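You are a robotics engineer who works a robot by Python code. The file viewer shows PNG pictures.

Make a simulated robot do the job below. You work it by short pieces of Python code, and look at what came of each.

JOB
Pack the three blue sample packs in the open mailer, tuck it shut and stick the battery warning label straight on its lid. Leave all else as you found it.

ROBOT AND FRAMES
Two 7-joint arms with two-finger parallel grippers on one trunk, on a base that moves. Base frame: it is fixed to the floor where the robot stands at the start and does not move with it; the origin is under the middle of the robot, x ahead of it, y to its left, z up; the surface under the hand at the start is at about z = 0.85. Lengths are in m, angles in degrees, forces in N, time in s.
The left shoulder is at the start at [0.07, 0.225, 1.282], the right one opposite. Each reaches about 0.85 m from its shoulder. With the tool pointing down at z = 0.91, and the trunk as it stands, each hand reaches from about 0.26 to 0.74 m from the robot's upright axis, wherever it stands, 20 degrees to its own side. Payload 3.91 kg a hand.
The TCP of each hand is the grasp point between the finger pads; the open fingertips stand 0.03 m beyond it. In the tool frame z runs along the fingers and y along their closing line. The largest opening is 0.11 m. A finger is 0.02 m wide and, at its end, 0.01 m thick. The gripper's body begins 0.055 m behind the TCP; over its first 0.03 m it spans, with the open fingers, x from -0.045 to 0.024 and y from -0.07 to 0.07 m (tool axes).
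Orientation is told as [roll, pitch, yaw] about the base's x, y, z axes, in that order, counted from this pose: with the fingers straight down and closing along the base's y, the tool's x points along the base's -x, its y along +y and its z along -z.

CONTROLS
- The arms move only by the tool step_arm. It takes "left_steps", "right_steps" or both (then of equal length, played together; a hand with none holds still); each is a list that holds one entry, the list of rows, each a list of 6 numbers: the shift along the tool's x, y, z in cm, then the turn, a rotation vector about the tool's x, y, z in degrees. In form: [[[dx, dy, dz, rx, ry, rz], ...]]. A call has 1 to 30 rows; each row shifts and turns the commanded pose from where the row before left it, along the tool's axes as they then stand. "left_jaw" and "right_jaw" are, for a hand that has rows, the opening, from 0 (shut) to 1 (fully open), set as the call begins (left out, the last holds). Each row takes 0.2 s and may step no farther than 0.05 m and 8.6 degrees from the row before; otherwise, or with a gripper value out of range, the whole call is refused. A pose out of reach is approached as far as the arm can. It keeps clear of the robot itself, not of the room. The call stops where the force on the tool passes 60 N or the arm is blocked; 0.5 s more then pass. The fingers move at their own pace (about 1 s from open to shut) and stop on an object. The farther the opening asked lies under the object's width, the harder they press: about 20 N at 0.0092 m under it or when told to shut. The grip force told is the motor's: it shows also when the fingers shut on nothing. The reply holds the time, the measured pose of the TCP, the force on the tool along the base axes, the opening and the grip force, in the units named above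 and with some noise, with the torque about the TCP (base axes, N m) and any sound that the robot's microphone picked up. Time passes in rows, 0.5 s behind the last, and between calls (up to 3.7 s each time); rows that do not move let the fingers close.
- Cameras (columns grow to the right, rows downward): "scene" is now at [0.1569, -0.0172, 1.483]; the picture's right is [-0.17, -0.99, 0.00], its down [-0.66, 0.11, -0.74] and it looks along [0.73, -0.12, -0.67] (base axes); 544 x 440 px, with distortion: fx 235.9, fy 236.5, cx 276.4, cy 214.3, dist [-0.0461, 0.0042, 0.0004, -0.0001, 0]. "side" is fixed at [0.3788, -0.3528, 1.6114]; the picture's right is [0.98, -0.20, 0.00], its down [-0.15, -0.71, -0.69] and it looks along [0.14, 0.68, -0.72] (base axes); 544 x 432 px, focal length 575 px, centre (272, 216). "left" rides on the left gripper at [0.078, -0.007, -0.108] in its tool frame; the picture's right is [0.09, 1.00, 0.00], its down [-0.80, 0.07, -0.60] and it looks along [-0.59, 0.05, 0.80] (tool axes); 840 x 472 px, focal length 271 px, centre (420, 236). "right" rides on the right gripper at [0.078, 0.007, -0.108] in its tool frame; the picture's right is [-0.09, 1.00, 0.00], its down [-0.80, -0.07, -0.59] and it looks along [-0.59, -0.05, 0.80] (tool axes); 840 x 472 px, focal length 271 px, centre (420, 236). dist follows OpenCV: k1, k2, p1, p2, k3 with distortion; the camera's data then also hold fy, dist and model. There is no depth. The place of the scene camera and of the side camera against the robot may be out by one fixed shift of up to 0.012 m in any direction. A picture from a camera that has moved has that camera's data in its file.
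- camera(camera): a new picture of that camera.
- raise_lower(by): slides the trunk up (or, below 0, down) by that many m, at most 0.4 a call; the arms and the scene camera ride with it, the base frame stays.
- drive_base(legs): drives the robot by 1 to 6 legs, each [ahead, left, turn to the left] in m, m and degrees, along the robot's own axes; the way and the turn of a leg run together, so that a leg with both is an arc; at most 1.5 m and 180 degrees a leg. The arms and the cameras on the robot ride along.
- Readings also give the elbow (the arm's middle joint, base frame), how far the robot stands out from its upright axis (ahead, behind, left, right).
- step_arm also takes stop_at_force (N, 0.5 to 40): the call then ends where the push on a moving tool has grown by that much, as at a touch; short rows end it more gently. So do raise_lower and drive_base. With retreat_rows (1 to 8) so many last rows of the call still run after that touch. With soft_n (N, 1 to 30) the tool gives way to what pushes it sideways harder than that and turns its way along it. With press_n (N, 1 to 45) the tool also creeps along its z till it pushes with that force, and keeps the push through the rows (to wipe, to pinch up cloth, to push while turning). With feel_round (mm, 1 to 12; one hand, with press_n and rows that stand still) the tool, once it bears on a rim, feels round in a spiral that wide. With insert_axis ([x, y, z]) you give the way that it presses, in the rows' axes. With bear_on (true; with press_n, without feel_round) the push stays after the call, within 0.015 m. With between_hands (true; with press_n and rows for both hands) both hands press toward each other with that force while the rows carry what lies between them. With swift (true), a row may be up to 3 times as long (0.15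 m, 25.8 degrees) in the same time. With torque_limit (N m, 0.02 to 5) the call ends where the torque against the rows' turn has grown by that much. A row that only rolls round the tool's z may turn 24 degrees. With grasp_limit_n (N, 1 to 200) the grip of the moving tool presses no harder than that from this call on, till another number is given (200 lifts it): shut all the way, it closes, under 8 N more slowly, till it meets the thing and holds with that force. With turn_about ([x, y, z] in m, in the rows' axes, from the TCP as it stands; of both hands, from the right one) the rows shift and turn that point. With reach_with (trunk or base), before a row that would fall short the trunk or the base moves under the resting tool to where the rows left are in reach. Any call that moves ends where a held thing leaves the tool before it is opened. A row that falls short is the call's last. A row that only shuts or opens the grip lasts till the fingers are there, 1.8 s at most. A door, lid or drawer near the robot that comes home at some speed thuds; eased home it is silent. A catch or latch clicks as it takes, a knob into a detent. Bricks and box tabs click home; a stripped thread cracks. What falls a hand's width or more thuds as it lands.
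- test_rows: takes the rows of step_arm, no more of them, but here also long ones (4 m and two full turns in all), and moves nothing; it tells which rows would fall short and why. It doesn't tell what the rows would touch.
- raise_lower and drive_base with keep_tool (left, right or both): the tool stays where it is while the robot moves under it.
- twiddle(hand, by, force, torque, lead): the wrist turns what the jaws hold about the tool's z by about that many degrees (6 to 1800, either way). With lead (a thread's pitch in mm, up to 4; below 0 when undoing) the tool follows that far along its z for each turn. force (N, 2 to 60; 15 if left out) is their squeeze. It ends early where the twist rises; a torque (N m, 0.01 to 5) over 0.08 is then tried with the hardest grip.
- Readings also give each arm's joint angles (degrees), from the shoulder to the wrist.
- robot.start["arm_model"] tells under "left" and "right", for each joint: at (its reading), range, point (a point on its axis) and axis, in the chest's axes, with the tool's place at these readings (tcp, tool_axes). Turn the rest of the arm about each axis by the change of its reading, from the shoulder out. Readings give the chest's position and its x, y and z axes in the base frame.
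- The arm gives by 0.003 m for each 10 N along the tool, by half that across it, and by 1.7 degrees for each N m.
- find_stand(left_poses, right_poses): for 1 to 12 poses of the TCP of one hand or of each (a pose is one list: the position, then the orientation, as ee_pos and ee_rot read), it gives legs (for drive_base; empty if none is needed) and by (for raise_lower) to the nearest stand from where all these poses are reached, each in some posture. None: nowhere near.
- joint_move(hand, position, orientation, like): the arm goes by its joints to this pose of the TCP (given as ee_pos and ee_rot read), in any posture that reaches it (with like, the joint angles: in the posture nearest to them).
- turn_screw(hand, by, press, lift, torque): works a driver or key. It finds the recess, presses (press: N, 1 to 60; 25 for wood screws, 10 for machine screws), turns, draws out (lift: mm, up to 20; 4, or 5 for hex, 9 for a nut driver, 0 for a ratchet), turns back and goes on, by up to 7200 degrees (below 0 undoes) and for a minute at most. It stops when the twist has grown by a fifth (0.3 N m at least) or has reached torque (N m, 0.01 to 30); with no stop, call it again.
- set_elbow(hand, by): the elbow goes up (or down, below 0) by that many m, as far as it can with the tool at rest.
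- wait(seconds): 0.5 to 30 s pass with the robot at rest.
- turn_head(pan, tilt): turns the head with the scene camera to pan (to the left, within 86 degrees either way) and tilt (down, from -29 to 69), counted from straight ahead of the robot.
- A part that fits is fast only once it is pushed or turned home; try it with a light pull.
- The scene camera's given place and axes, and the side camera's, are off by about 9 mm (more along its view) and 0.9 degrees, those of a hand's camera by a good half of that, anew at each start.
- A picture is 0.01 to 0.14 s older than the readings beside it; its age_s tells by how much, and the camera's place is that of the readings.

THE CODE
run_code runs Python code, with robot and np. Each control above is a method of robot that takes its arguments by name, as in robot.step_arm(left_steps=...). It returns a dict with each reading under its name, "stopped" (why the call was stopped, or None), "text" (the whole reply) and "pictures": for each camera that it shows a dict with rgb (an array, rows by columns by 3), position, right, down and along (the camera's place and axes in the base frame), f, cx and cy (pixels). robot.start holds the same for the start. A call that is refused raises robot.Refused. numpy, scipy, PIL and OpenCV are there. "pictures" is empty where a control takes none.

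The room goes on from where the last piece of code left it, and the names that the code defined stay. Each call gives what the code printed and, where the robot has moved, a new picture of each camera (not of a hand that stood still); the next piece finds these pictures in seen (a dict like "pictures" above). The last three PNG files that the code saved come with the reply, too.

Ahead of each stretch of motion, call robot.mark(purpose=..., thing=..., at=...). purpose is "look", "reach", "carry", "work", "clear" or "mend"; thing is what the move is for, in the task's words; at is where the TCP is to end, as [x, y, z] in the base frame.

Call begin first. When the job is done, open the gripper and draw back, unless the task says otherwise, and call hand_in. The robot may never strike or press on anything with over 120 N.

Request:
begin()

```text
The code runs in /workdir/runs/start0.
t: 0.0
left_ee_pos: [0.4956, 0.1658, 1.1376]
left_ee_rot: [0.0, 0.1, 0.0]
left_contact_force: [0.2, 0.0, -0.5]
left_ft_torque: [0.03, 0.0, 0.01]
left_opening: 0.11
left_finger_force: 0.1
left_joint angles: [122.7, 34.2, -112.1, 97.8, -83.8, 25.8, 149.8]
left_elbow: [0.2936, 0.3777, 1.4154]
right_ee_pos: [0.41, -0.1702, 1.0854]
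right_ee_rot: [0.0, 0.1, 0.0]
right_contact_force: [-0.3, 0.5, 0.0]
right_ft_torque: [-0.03, 0.0, 0.0]
right_opening: 0.1099
right_finger_force: 0.1
right_joint angles: [115.5, 45.6, -105.6, 120.1, -83.8, 16.5, 163.0]
right_elbow: [0.2737, -0.4263, 1.3725]
trunk travel left (down, up): [-0.777, 0.163]
robot x, y, heading: [0.0025, 0.0027, -0.0]
stands out: [0.546, 0.265, 0.454, 0.497]
chest position: [0.0058, -0.0007, 1.2819]
chest axes: [[1.0, 0.0, -0.0042], [0.0, 1.0, 0.0002], [0.0042, -0.0002, 1.0]]
head pan, tilt: [-9.6, 41.9]
at 0 s; pictures: scene, right, left, side
```

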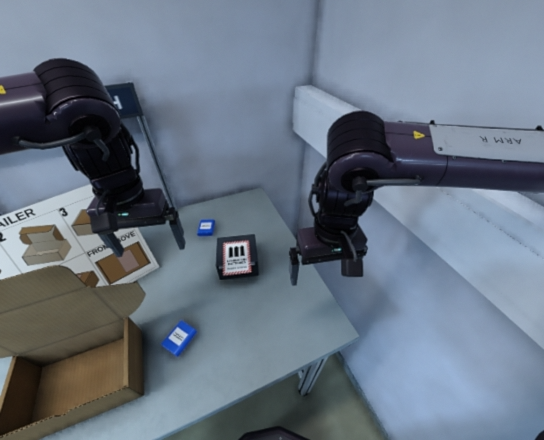

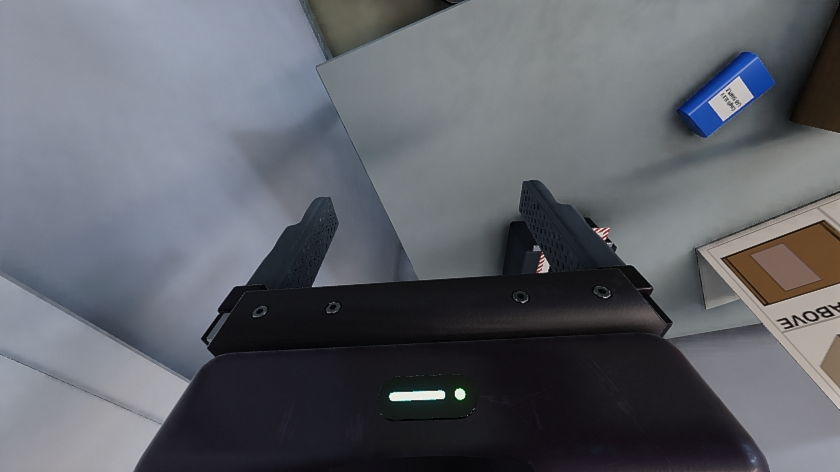

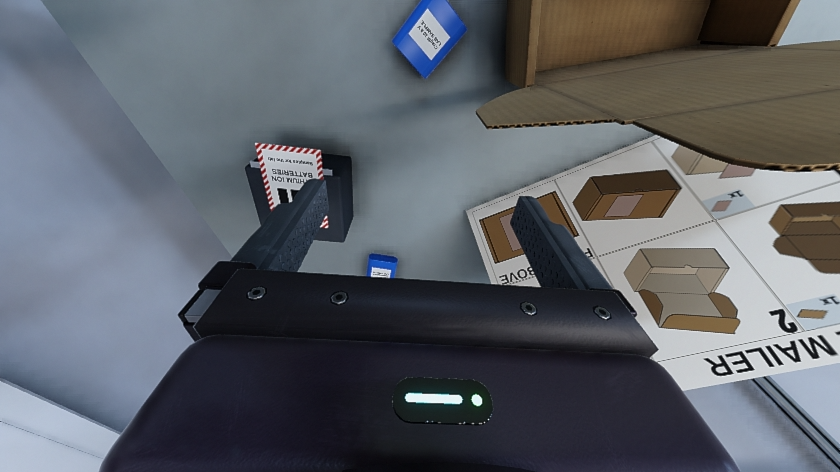

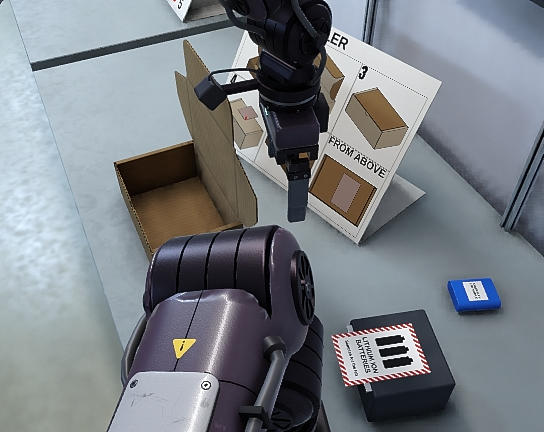

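```python
import cv2, json
from PIL import Image
s=robot.start
print(s.keys())
for k,v in s['pictures'].items():
    print(k,{a:(b if a!='rgb' else b.shape) for a,b in v.items()})
print(s['arm_model'])
def save(img,name,scale=1,crop=None):
    if crop: 
        x0,y0,x1,y1=crop; img=img[y0:y1,x0:x1]
    if scale!=1: img=cv2.resize(img,None,fx=scale,fy=scale,interpolation=cv2.INTER_CUBIC)
    Image.fromarray(img).save(name)
P0=s['pictures']
save(P0['scene']['rgb'],'a.png',2.5)
save(P0['side']['rgb'],'b.png',2.5)
save(P0['left']['rgb'][::-1,::-1].copy(),'c.png',2)
```

```text
dict_keys(['stopped', 'text', 't', 'left_ee_pos', 'left_ee_rot', 'left_contact_force', 'left_ft_torque', 'left_opening', 'left_finger_force', 'left_joint angles', 'left_elbow', 'right_ee_pos', 'right_ee_rot', 'right_contact_force', 'right_ft_torque', 'right_opening', 'right_finger_force', 'right_joint angles', 'right_elbow', 'trunk travel left (down, up)', 'robot x, y, heading', 'stands out', 'chest position', 'chest axes', 'head pan, tilt', 'pictures', 'arm_model'])
scene {'position': array([ 0.1569, -0.0172,  1.483 ]), 'right': array([-1.669e-01, -9.860e-01,  5.000e-04]), 'down': array([-0.6622,  0.1117, -0.741 ]), 'along': array([ 0.7305, -0.124 , -0.6715]), 'f': 235.9, 'cx': 276.4, 'cy': 214.3, 'fy': 236.5, 'dist': array([-0.0461,  0.0042,  0.0004, -0.0001,  0.    ]), 'model': 'radial', 'age_s': 0.041, 'rgb': (440, 544, 3)}
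right {'position': array([ 0.3323, -0.1617,  1.1941]), 'right': array([ 0.0872,  0.9962, -0.002 ]), 'down': array([ 0.8015, -0.0689,  0.5941]), 'along': array([ 0.5916, -0.0534, -0.8044]), 'f': 270.8, 'cx': 420.0, 'cy': 236.0, 'age_s': 0.017, 'rgb': (472, 840, 3)}
left {'position': array([0.4168, 0.1585, 1.2461]), 'right': array([-8.89e-02,  9.96e-01,  5.00e-04]), 'down': array([0.8009, 0.0712, 0.5946]), 'along': array([ 0.5923,  0.0533, -0.804 ]), 'f': 270.8, 'cx': 420.0, 'cy': 236.0, 'age_s': 0.036, 'rgb': (472, 840, 3)}
side {'position': array([ 0.3788, -0.3528,  1.6114]), 'right': array([ 0.9792, -0.2028,  0.    ]), 'down': array([-0.1465, -0.7074, -0.6915]), 'along': array([ 0.1402,  0.6771, -0.7224]), 'f': 574.9, 'cx': 272.0, 'cy': 216.0, 'age_s': 0.082, 'rgb': (432, 544, 3)}
{'left': {'at': [122.72, 34.18, -112.15, 97.79, -83.76, 25.83, 149.81], 'range': [[-66.0, 170.0], [-23.0, 147.0], [-147.0, 147.0], [2.0, 144.0], [-84.0, 84.0], [-115.0, 115.0], [-172.0, 172.0]], 'point': [[0.0646, 0.1552, 0.0004], [0.0646, 0.2252, 0.0004], [0.1271, 0.2758, 0.0409], [0.2857, 0.3785, 0.1348], [0.4556, 0.1494, 0.1169], [0.4843, 0.1659, 0.0496], [0.4847, 0.1659, -0.0054]], 'axis': [[0.0, -1.0, 0.0002], [-0.544, 0.0001, 0.8391], [-0.6942, -0.5619, -0.4499], [0.3262, 0.3117, -0.8924], [-0.7747, -0.4528, -0.4413], [-0.503, 0.8643, -0.0038], [-0.0074, 0.0001, 1.0]], 'slides': [False, False, False, False, False, False, False], 'tcp': [0.4857, 0.1659, -0.1404], 'tool_axes': [[-1.0, -0.0002, -0.0074], [-0.0002, 1.0, -0.0001], [0.0074, -0.0001, -1.0]]}, 'right': {'at': [115.49, 45.63, -105.56, 120.07, -83.75, 16.55, 162.97], 'range': [[-66.0, 170.0], [-23.0, 147.0], [-147.0, 147.0], [2.0, 144.0], [-84.0, 84.0], [-115.0, 115.0], [-172.0, 172.0]], 'point': [[0.0646, -0.1548, 0.0005], [0.0646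, -0.2248, 0.0005], [0.1213, -0.2891, 0.0278], [0.2684, -0.4257, 0.0928], [0.3784, -0.1631, 0.0693], [0.3993, -0.1694, -0.0024], [0.3997, -0.1695, -0.0574]], 'axis': [[0.0, -1.0, 0.0002], [0.4341, -0.0002, -0.9008], [0.63, -0.7148, 0.3037], [-0.2455, 0.1878, 0.951], [0.9144, -0.281, 0.2915], [0.2933, 0.956, 0.0014], [0.0071, -0.0007, -1.0]], 'slides': [False, False, False, False, False, False, False], 'tcp': [0.4007, -0.1696, -0.1924], 'tool_axes': [[-1.0, 0.0004, -0.0071], [0.0004, 1.0, -0.0007], [0.0071, -0.0007, -1.0]]}}
at 0 s; pictures: a.png, b.png, c.png
```

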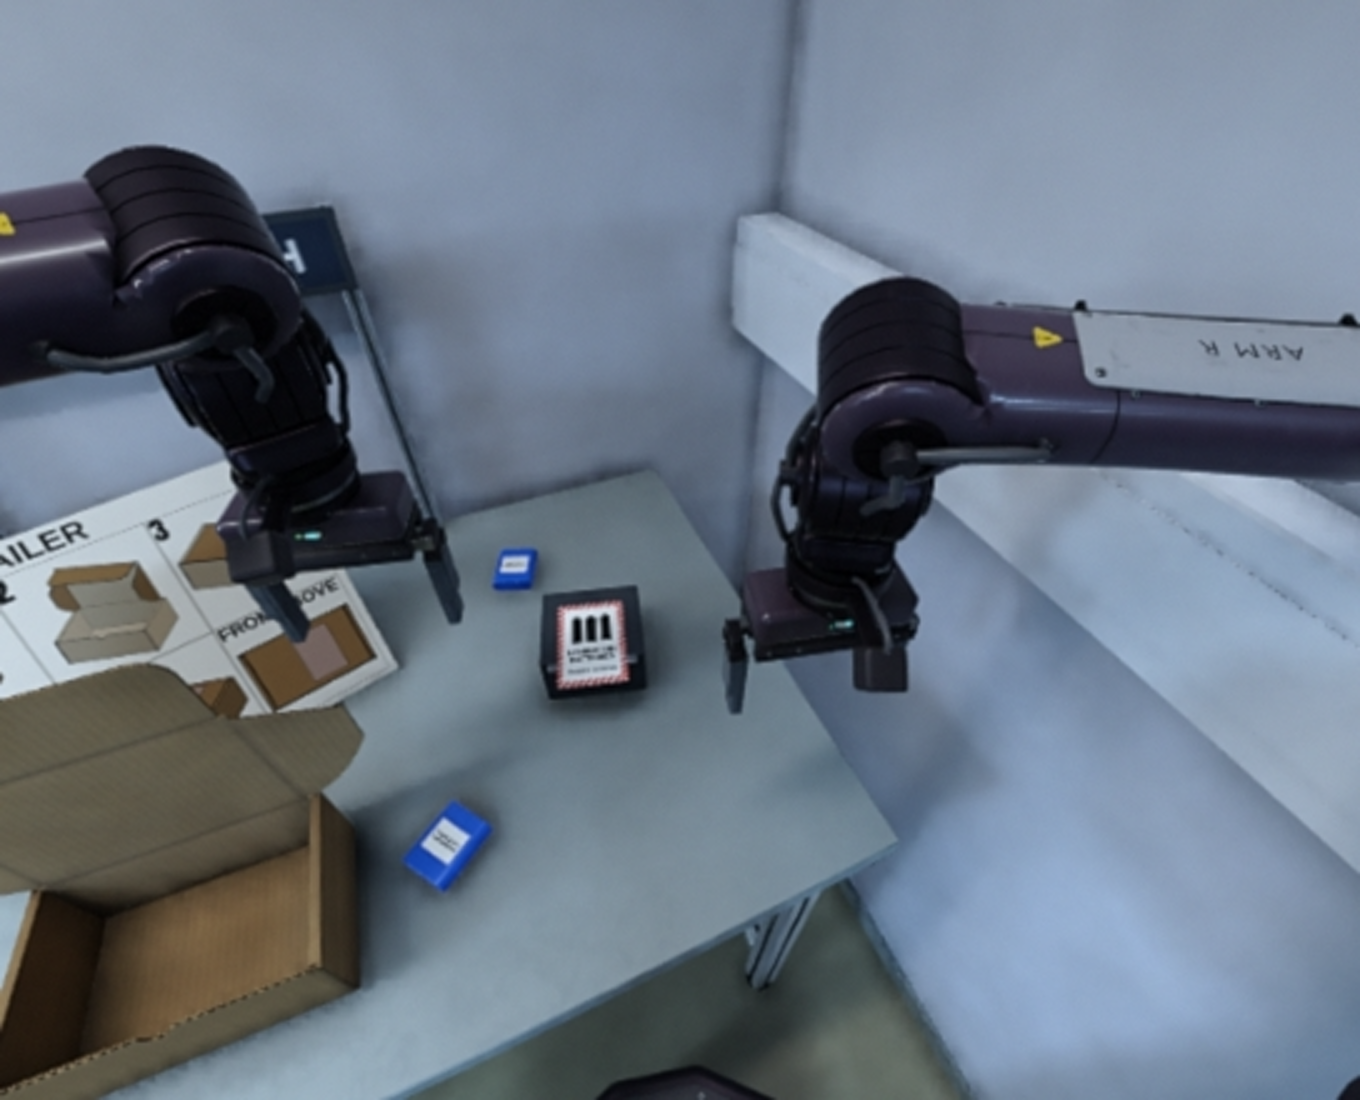

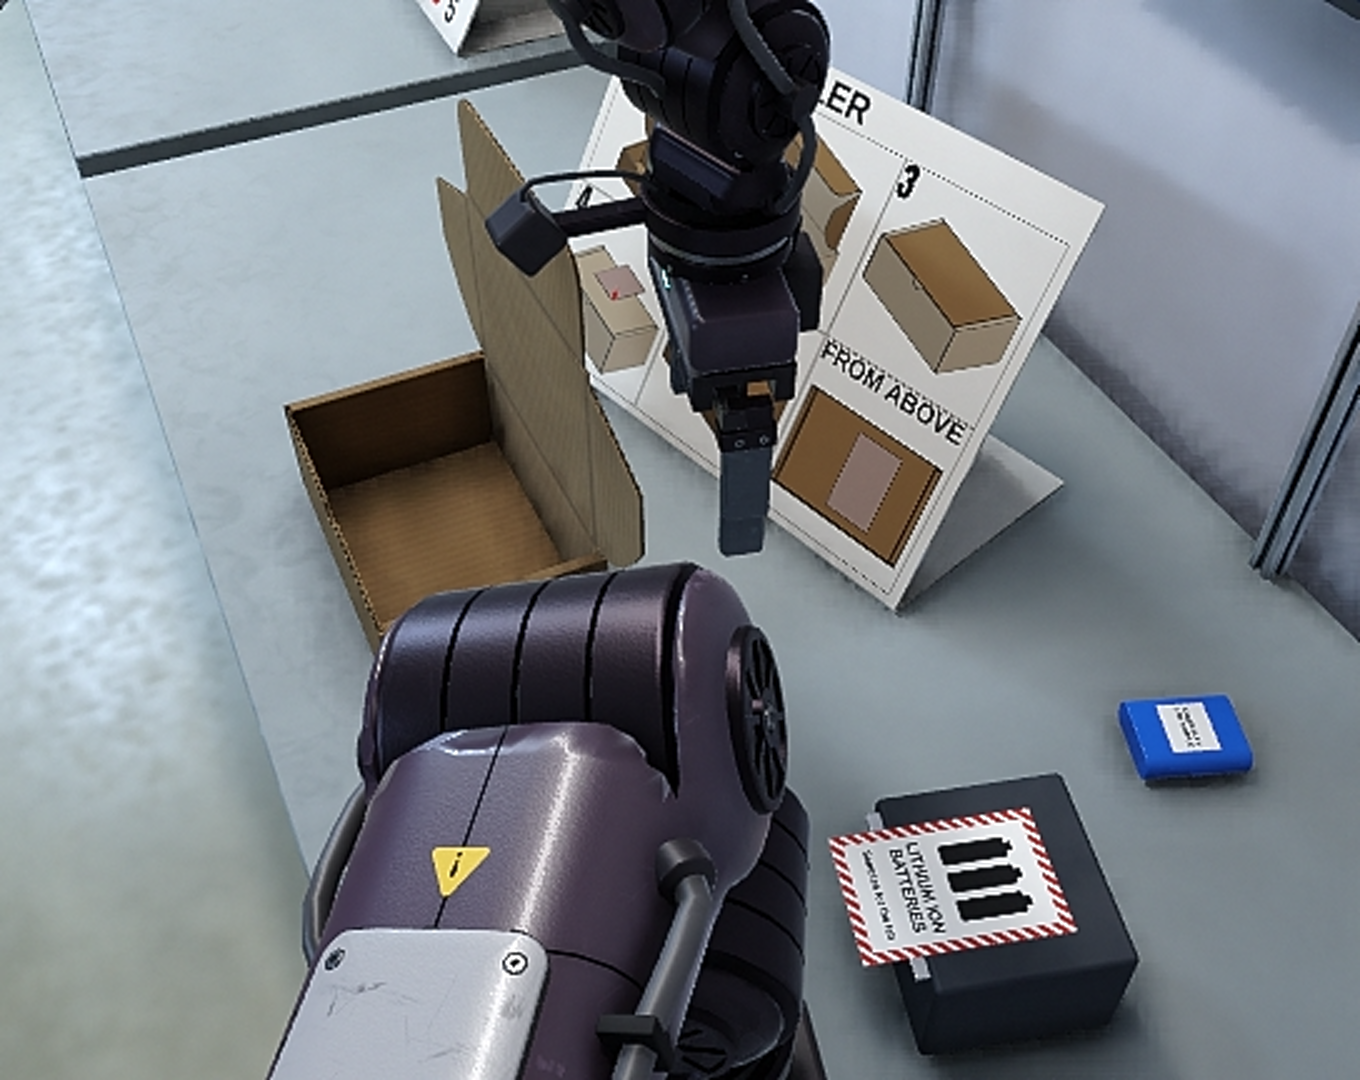

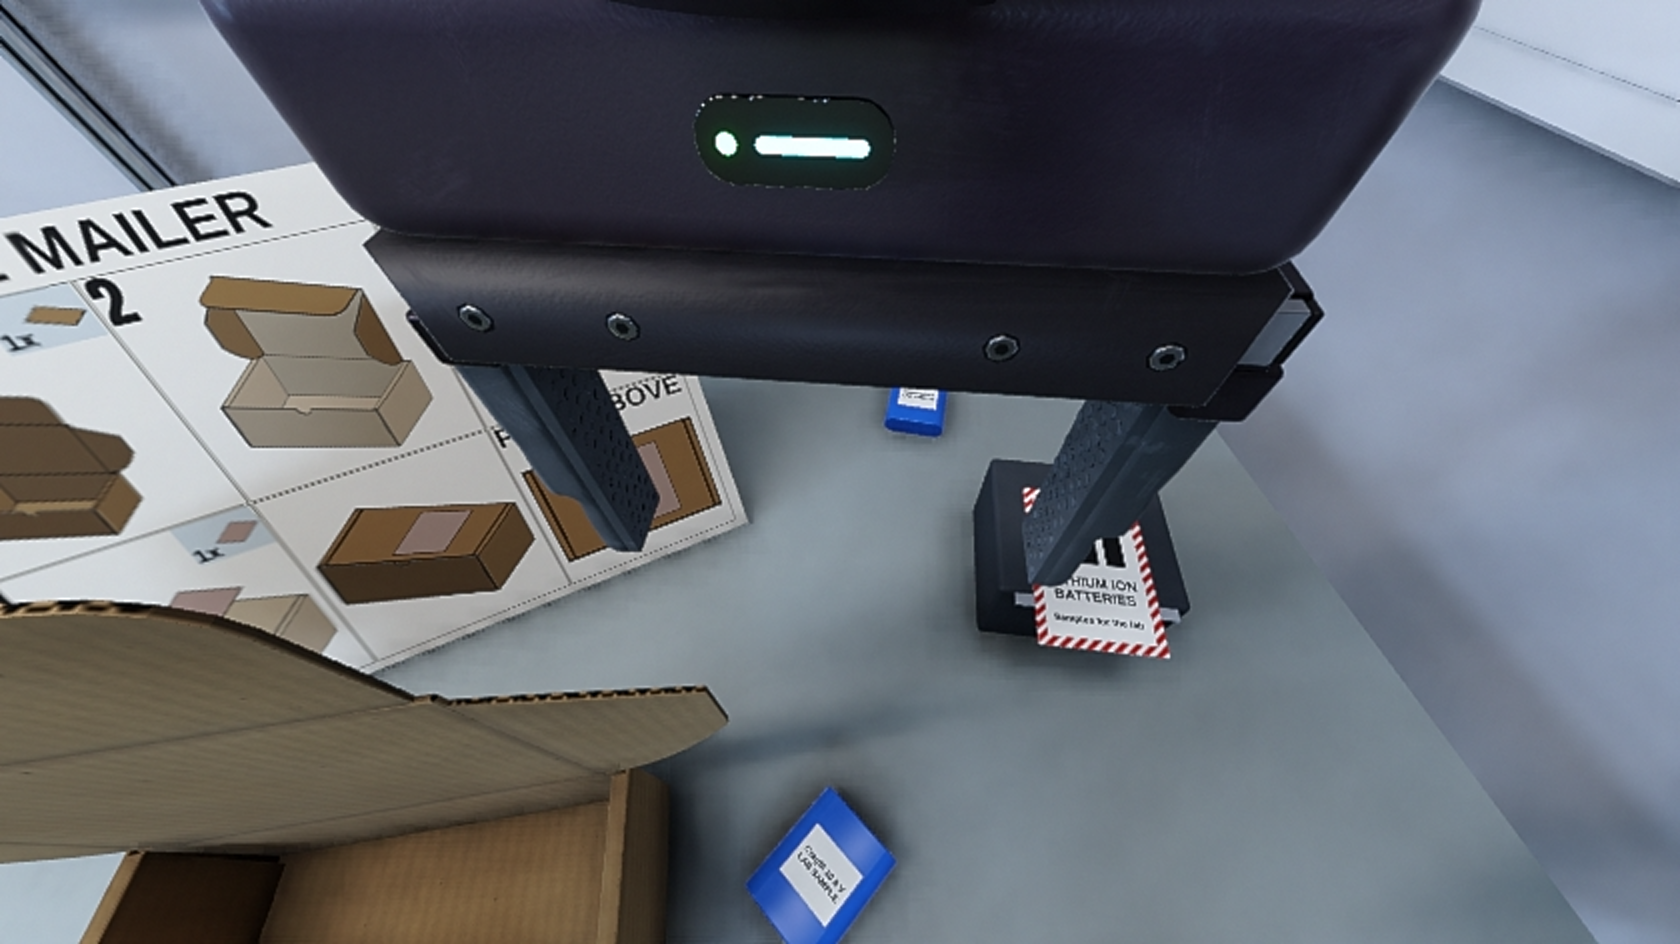

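```python
from scipy.spatial.transform import Rotation as Rot
np.set_printoptions(precision=4,suppress=True)
def ray(c,u,v):
    fy=c.get('fy',c['f'])
    if 'dist' in c:
        K=np.array([[c['f'],0,c['cx']],[0,fy,c['cy']],[0,0,1]])
        x,y=cv2.undistortPoints(np.array([[[u,v]]],float),K,np.array(c['dist'],float))[0,0]
    else:
        x=(u-c['cx'])/c['f'];y=(v-c['cy'])/fy
    d=c['right']*x+c['down']*y+c['along']
    return np.array(c['position']),d/np.linalg.norm(d)
def onz(c,u,v,z):
    o,d=ray(c,u,v); return o+d*(z-o[2])/d[2]
def proj(c,p):
    q=np.atleast_2d(np.array(p,float))-c['position']
    x=q@c['right']/(q@c['along']);y=q@c['down']/(q@c['along'])
    if 'dist' in c:
        k1,k2,p1,p2,k3=c['dist'];r2=x*x+y*y
        f=1+k1*r2+k2*r2**2+k3*r2**3
        x,y=x*f+2*p1*x*y+p2*(r2+2*x*x),y*f+p1*(r2+2*y*y)+2*p2*x*y
    return np.stack([x*c['f']+c['cx'],y*c.get('fy',c['f'])+c['cy']],-1).squeeze()
def tri(obs):
    A=np.zeros((3,3));b=np.zeros(3);R=[]
    for c,u,v in obs:
        o,d=ray(c,u,v);M=np.eye(3)-np.outer(d,d);A+=M;b+=M@o;R.append((o,M))
    p=np.linalg.solve(A,b)
    return p,[round(float(np.linalg.norm(M@(p-o))),4) for o,M in R]
robot.mark(purpose='look',thing='the mailer and the blue sample packs',at=list(s['left_ee_pos']))
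r=robot.turn_head(pan=38,tilt=45)
print(r['text'])
c=robot.camera(camera='scene')
print(c.keys())
S1=c['pictures']['scene']
save(S1['rgb'],'a.png',2.5)
```

```text
t: 1.6
left_ee_pos: [0.4955, 0.1659, 1.1375]
left_ee_rot: [0.0, 0.1, 0.0]
left_contact_force: [-0.3, -0.6, -0.1]
left_ft_torque: [0.02, -0.01, 0.01]
left_opening: 0.11
left_finger_force: 0.0
left_joint angles: [122.7, 34.2, -112.1, 97.8, -83.8, 25.9, 149.8]
left_elbow: [0.2936, 0.3777, 1.4154]
right_ee_pos: [0.4103, -0.1702, 1.0858]
right_ee_rot: [0.0, 0.1, 0.0]
right_contact_force: [0.3, -0.2, 0.6]
right_ft_torque: [0.03, 0.0, -0.05]
right_opening: 0.1099
right_finger_force: 0.1
right_joint angles: [115.5, 45.6, -105.6, 119.9, -83.8, 16.6, 162.9]
right_elbow: [0.2737, -0.4263, 1.3725]
trunk travel left (down, up): [-0.777, 0.163]
robot x, y, heading: [0.0025, 0.0027, -0.0]
stands out: [0.546, 0.265, 0.454, 0.497]
chest position: [0.0058, -0.0007, 1.2819]
chest axes: [[1.0, 0.0, -0.0042], [0.0, 1.0, 0.0001], [0.0042, -0.0001, 1.0]]
head pan, tilt: [37.9, 44.9]
dict_keys(['stopped', 'text', 'taken', 'pictures'])
at 2 s; pictures: scene, side, a.png
```

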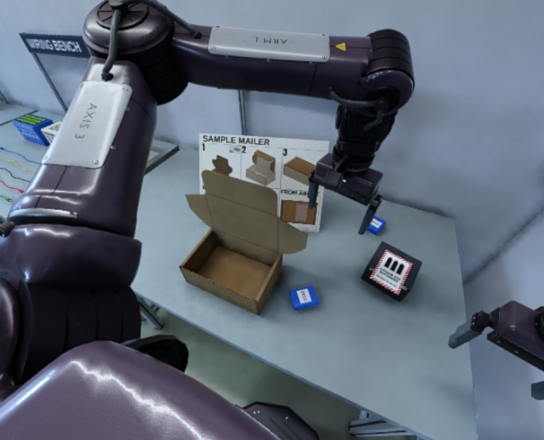

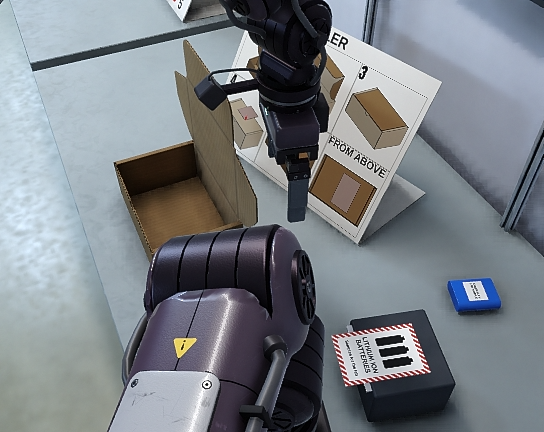

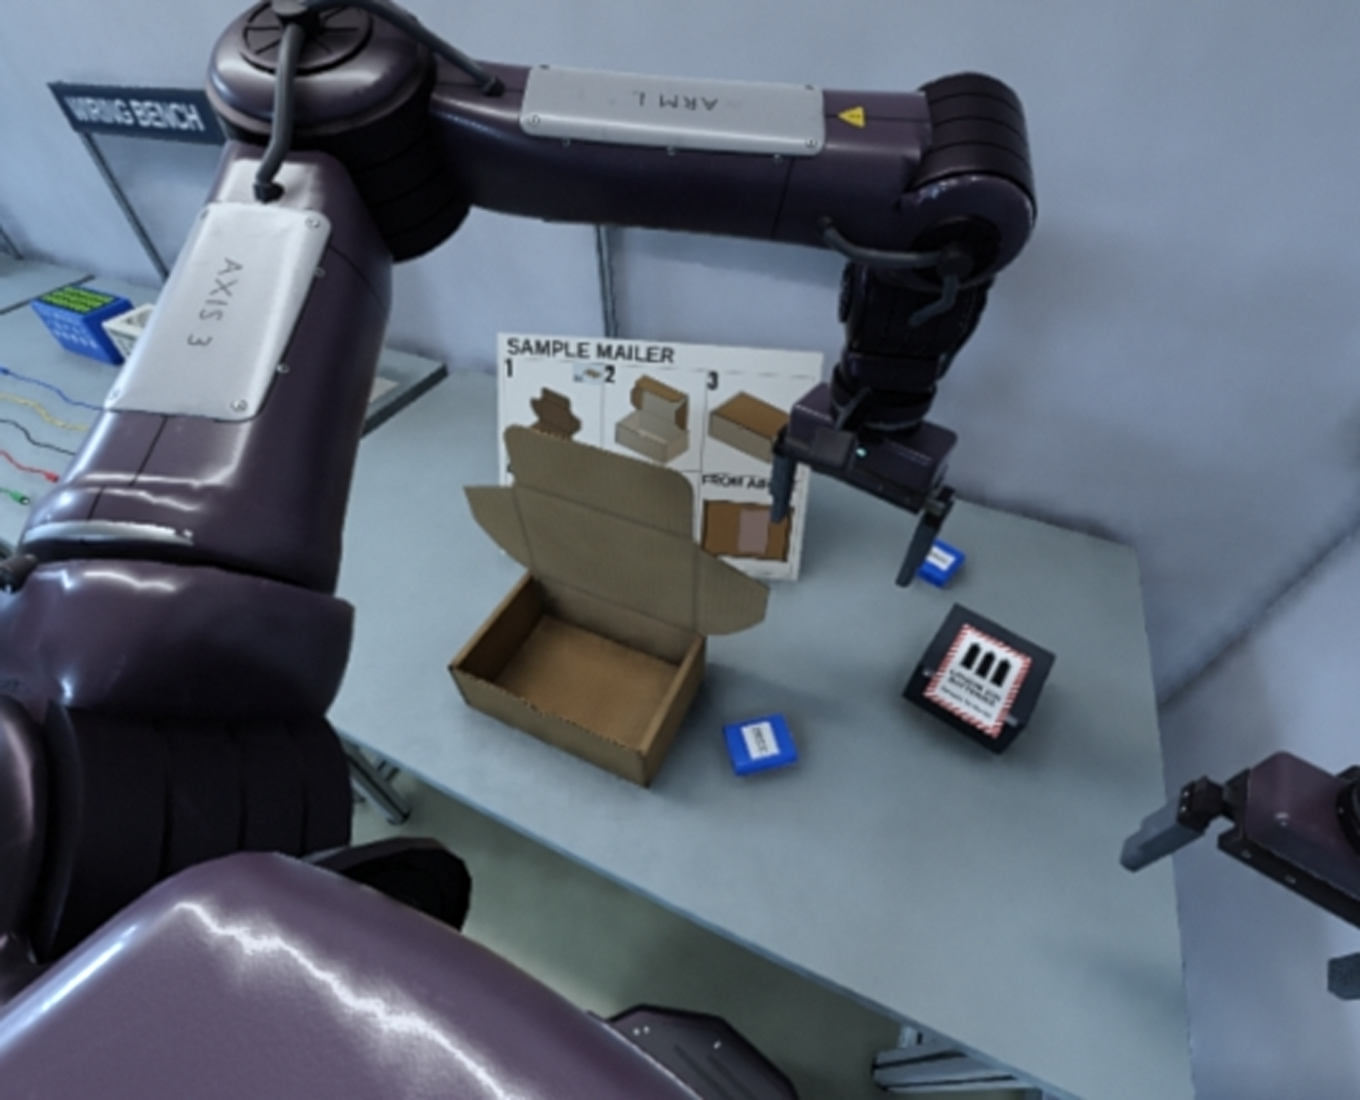

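```python
def snap(name,n=4):
    cs=[robot.camera(camera=name)['pictures'][name] for _ in range(n)]
    c=dict(cs[-1]); c['rgb']=np.mean([x['rgb'].astype(float) for x in cs],0).round().astype(np.uint8)
    return c
S1=snap('scene',6);D1=snap('side',6);L1=snap('left',6);R1=snap('right',6)
def ortho(c,z,xr=(0.1,1.1),yr=(-0.3,1.0),res=0.002):
    xs=np.arange(xr[1],xr[0],-res);ys=np.arange(yr[1],yr[0],-res)
    X,Y=np.meshgrid(xs,ys,indexing='ij')
    P=np.stack([X,Y,np.full_like(X,z)],-1).reshape(-1,3)
    uv=proj(c,P).reshape(X.shape+(2,)).astype(np.float32)
    return cv2.remap(c['rgb'],uv[...,0],uv[...,1],cv2.INTER_CUBIC)
im=np.vstack([np.hstack([ortho(S1,.85),ortho(D1,.85)]),np.hstack([ortho(L1,.85),ortho(R1,.85)])])
save(im,'a.png')
save(S1['rgb'],'b.png',7,(165,120,345,325))
save(D1['rgb'],'c.png',5,(100,20,400,280))
```

```text
at 2 s; pictures: a.png, b.png, c.png
```

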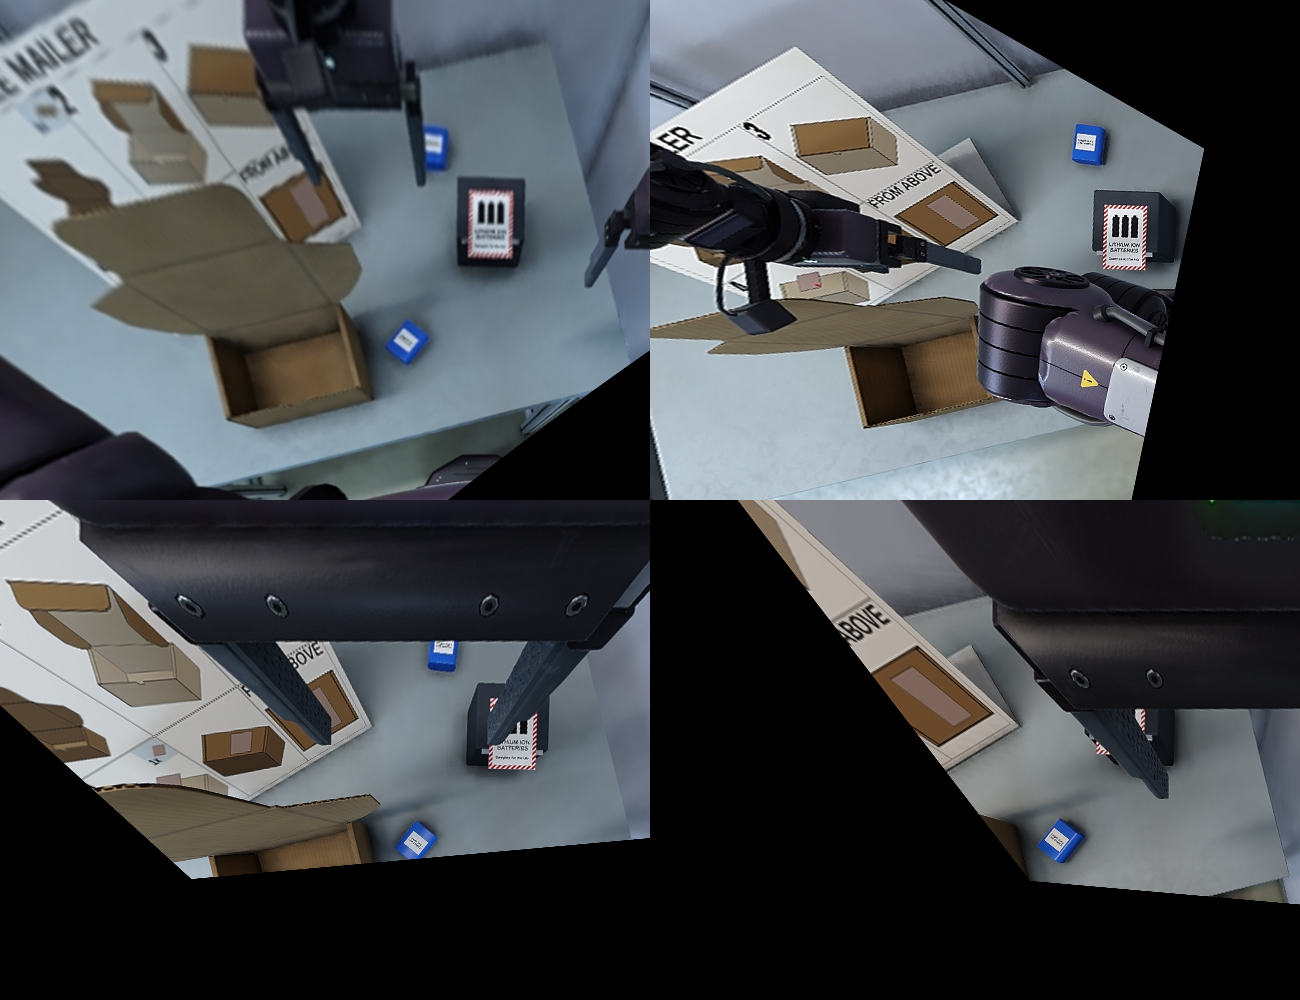

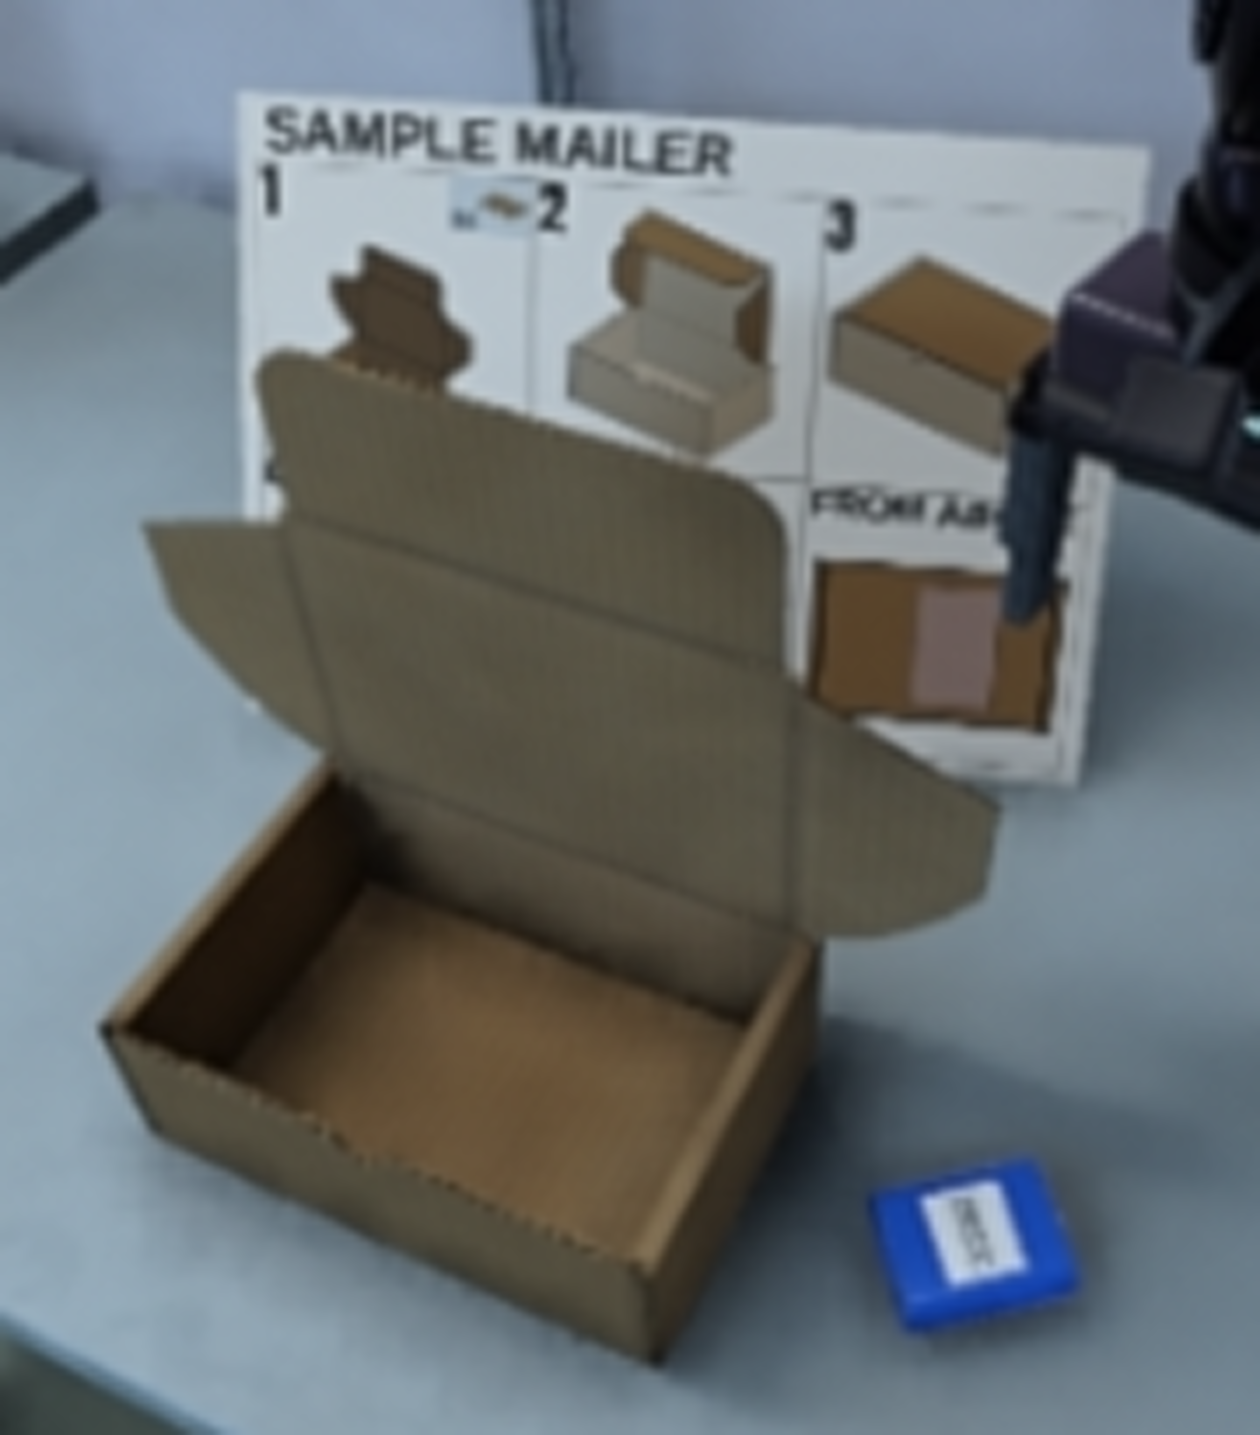

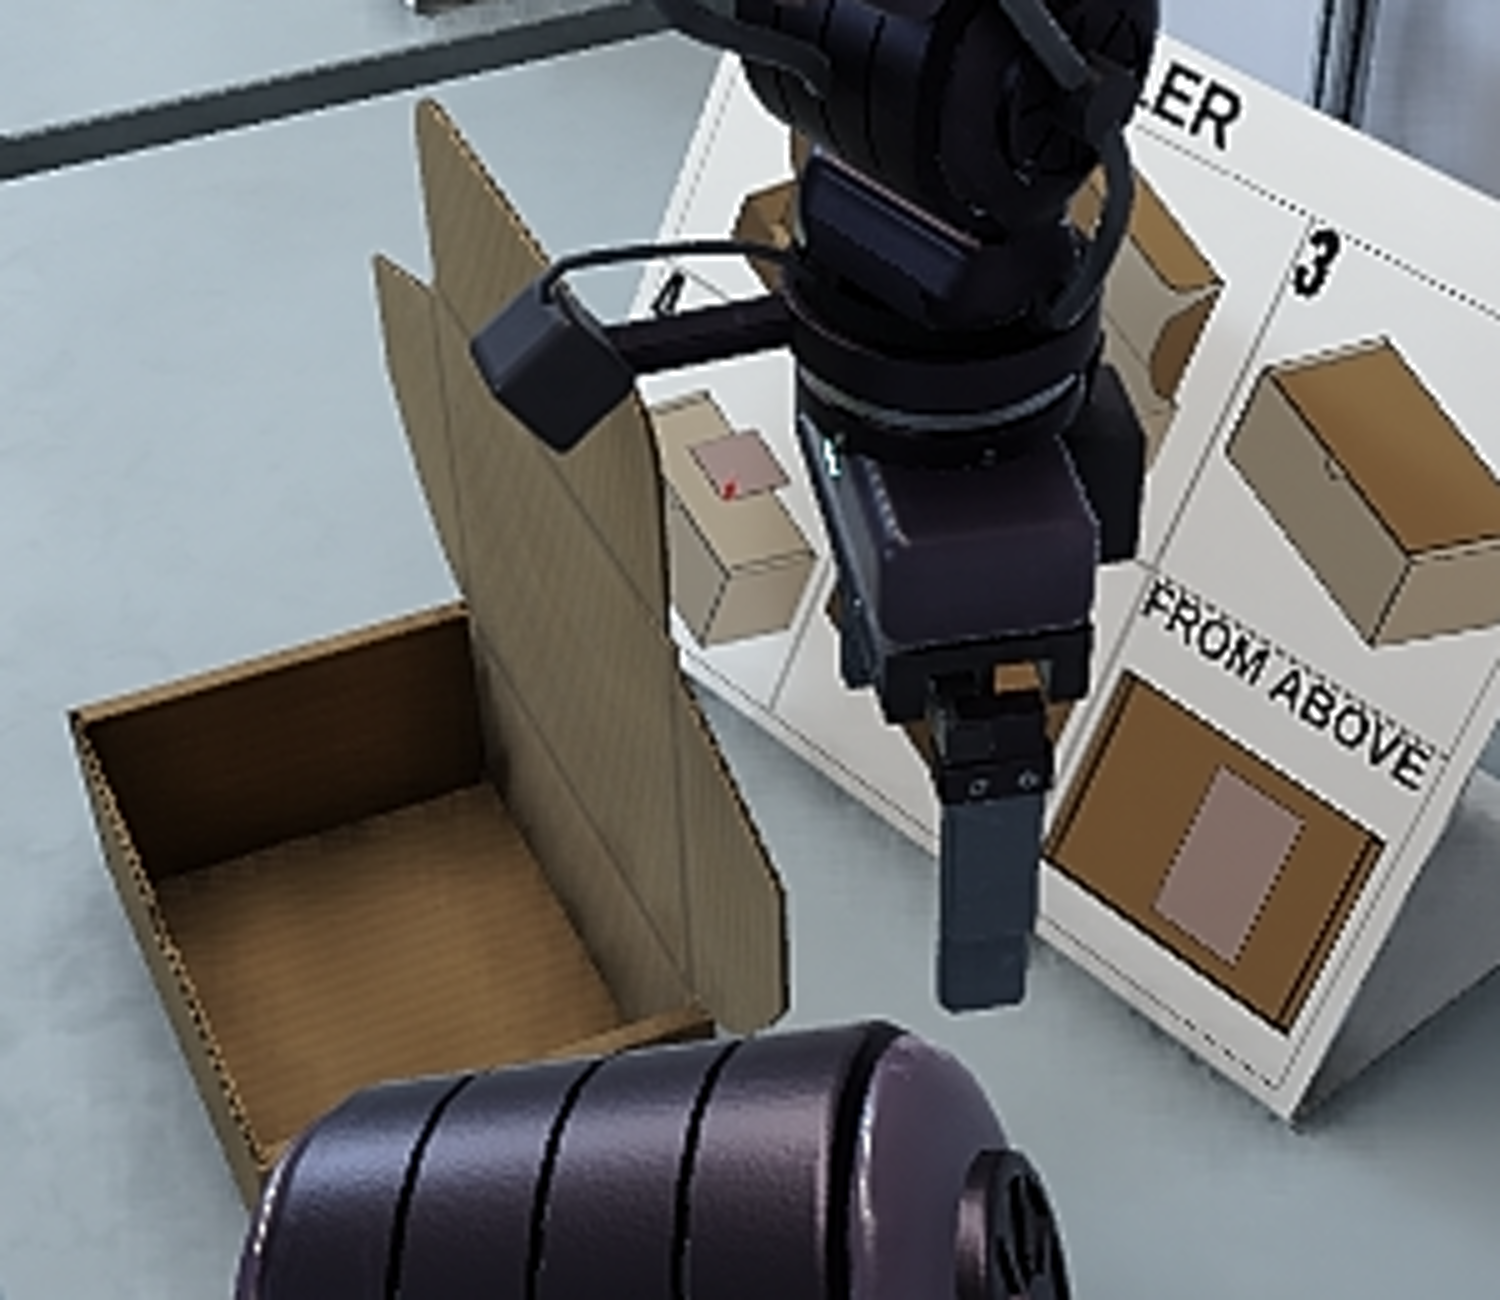

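```python
def cp(o,sc,x,y): return (o[0]+(x+.5)/sc-.5,o[1]+(y+.5)/sc-.5)
sS=lambda x,y:(S1,)+cp((165,120),7,x,y)
sD=lambda x,y:(D1,)+cp((100,20),5,x,y)
sL=lambda x,y:(L1,839-((x+.5)/2-.5),471-((y+.5)/2-.5))
pts={'FLtop':[sS(100,1028),sD(70,712)],'BLtop':[sS(330,760),sD(462,600)],'BRtop':[sS(825,940),sD(712,1020)],
'lidTL':[sS(285,517),sD(435,290)],'lidTR':[sS(795,672),sD(675,660),sL(432,698)],
'dL1':[sS(143,523),sD(377,256)],'dL2':[sS(175,612),sD(385,350)],'dR1':[sS(1001,806),sD(785,890),sL(708,688)],'dR2':[sS(985,895),sD(787,1005),sL(728,717)],
'floorBL':[sS(365,885),sD(485,785),sL(280,860)],'boardBR':[sS(1078,785),sD(1293,1118),sL(749,522)]}
for k,v in pts.items(): print(k,*tri(v))
for n,a in dict(FRb=sS(660,1366),FLb=sS(156,1136)).items(): print(n,onz(*a,.85))
print(onz(*sS(650,1268),.925))
save(D1['rgb'],'a.png',7,(320,265,510,430))
save(S1['rgb'],'b.png',9,(340,200,440,310))
save(L1['rgb'],'c.png',5,(230,0,500,290))
```

```text
FLtop [0.2524 0.5094 0.9002] [0.0021, 0.0021]
BLtop [0.4046 0.5398 0.9066] [0.0007, 0.0007]
BRtop [0.4619 0.2958 0.9115] [0.0004, 0.0004]
lidTL [0.4092 0.5284 1.0539] [0.0007, 0.0007]
lidTR [0.4549 0.3022 1.0621] [0.0071, 0.003, 0.0085]
dL1 [0.3922 0.6149 1.017 ] [0.0011, 0.0011]
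dL2 [0.3886 0.6052 0.9777] [0.0027, 0.0027]
dR1 [0.4697 0.2196 1.0407] [0.0078, 0.0058, 0.0093]
dR2 [0.4693 0.2204 0.9921] [0.008, 0.0061, 0.0091]
floorBL [0.397  0.5218 0.8247] [0.0072, 0.0073, 0.0108]
boardBR [0.6586 0.2702 0.8399] [0.0102, 0.0061, 0.0122]
FRb [0.3021 0.2527 0.85  ]
FLb [0.2435 0.4831 0.85  ]
[0.3058 0.2549 0.925 ]
at 2 s; pictures: a.png, b.png, c.png
```

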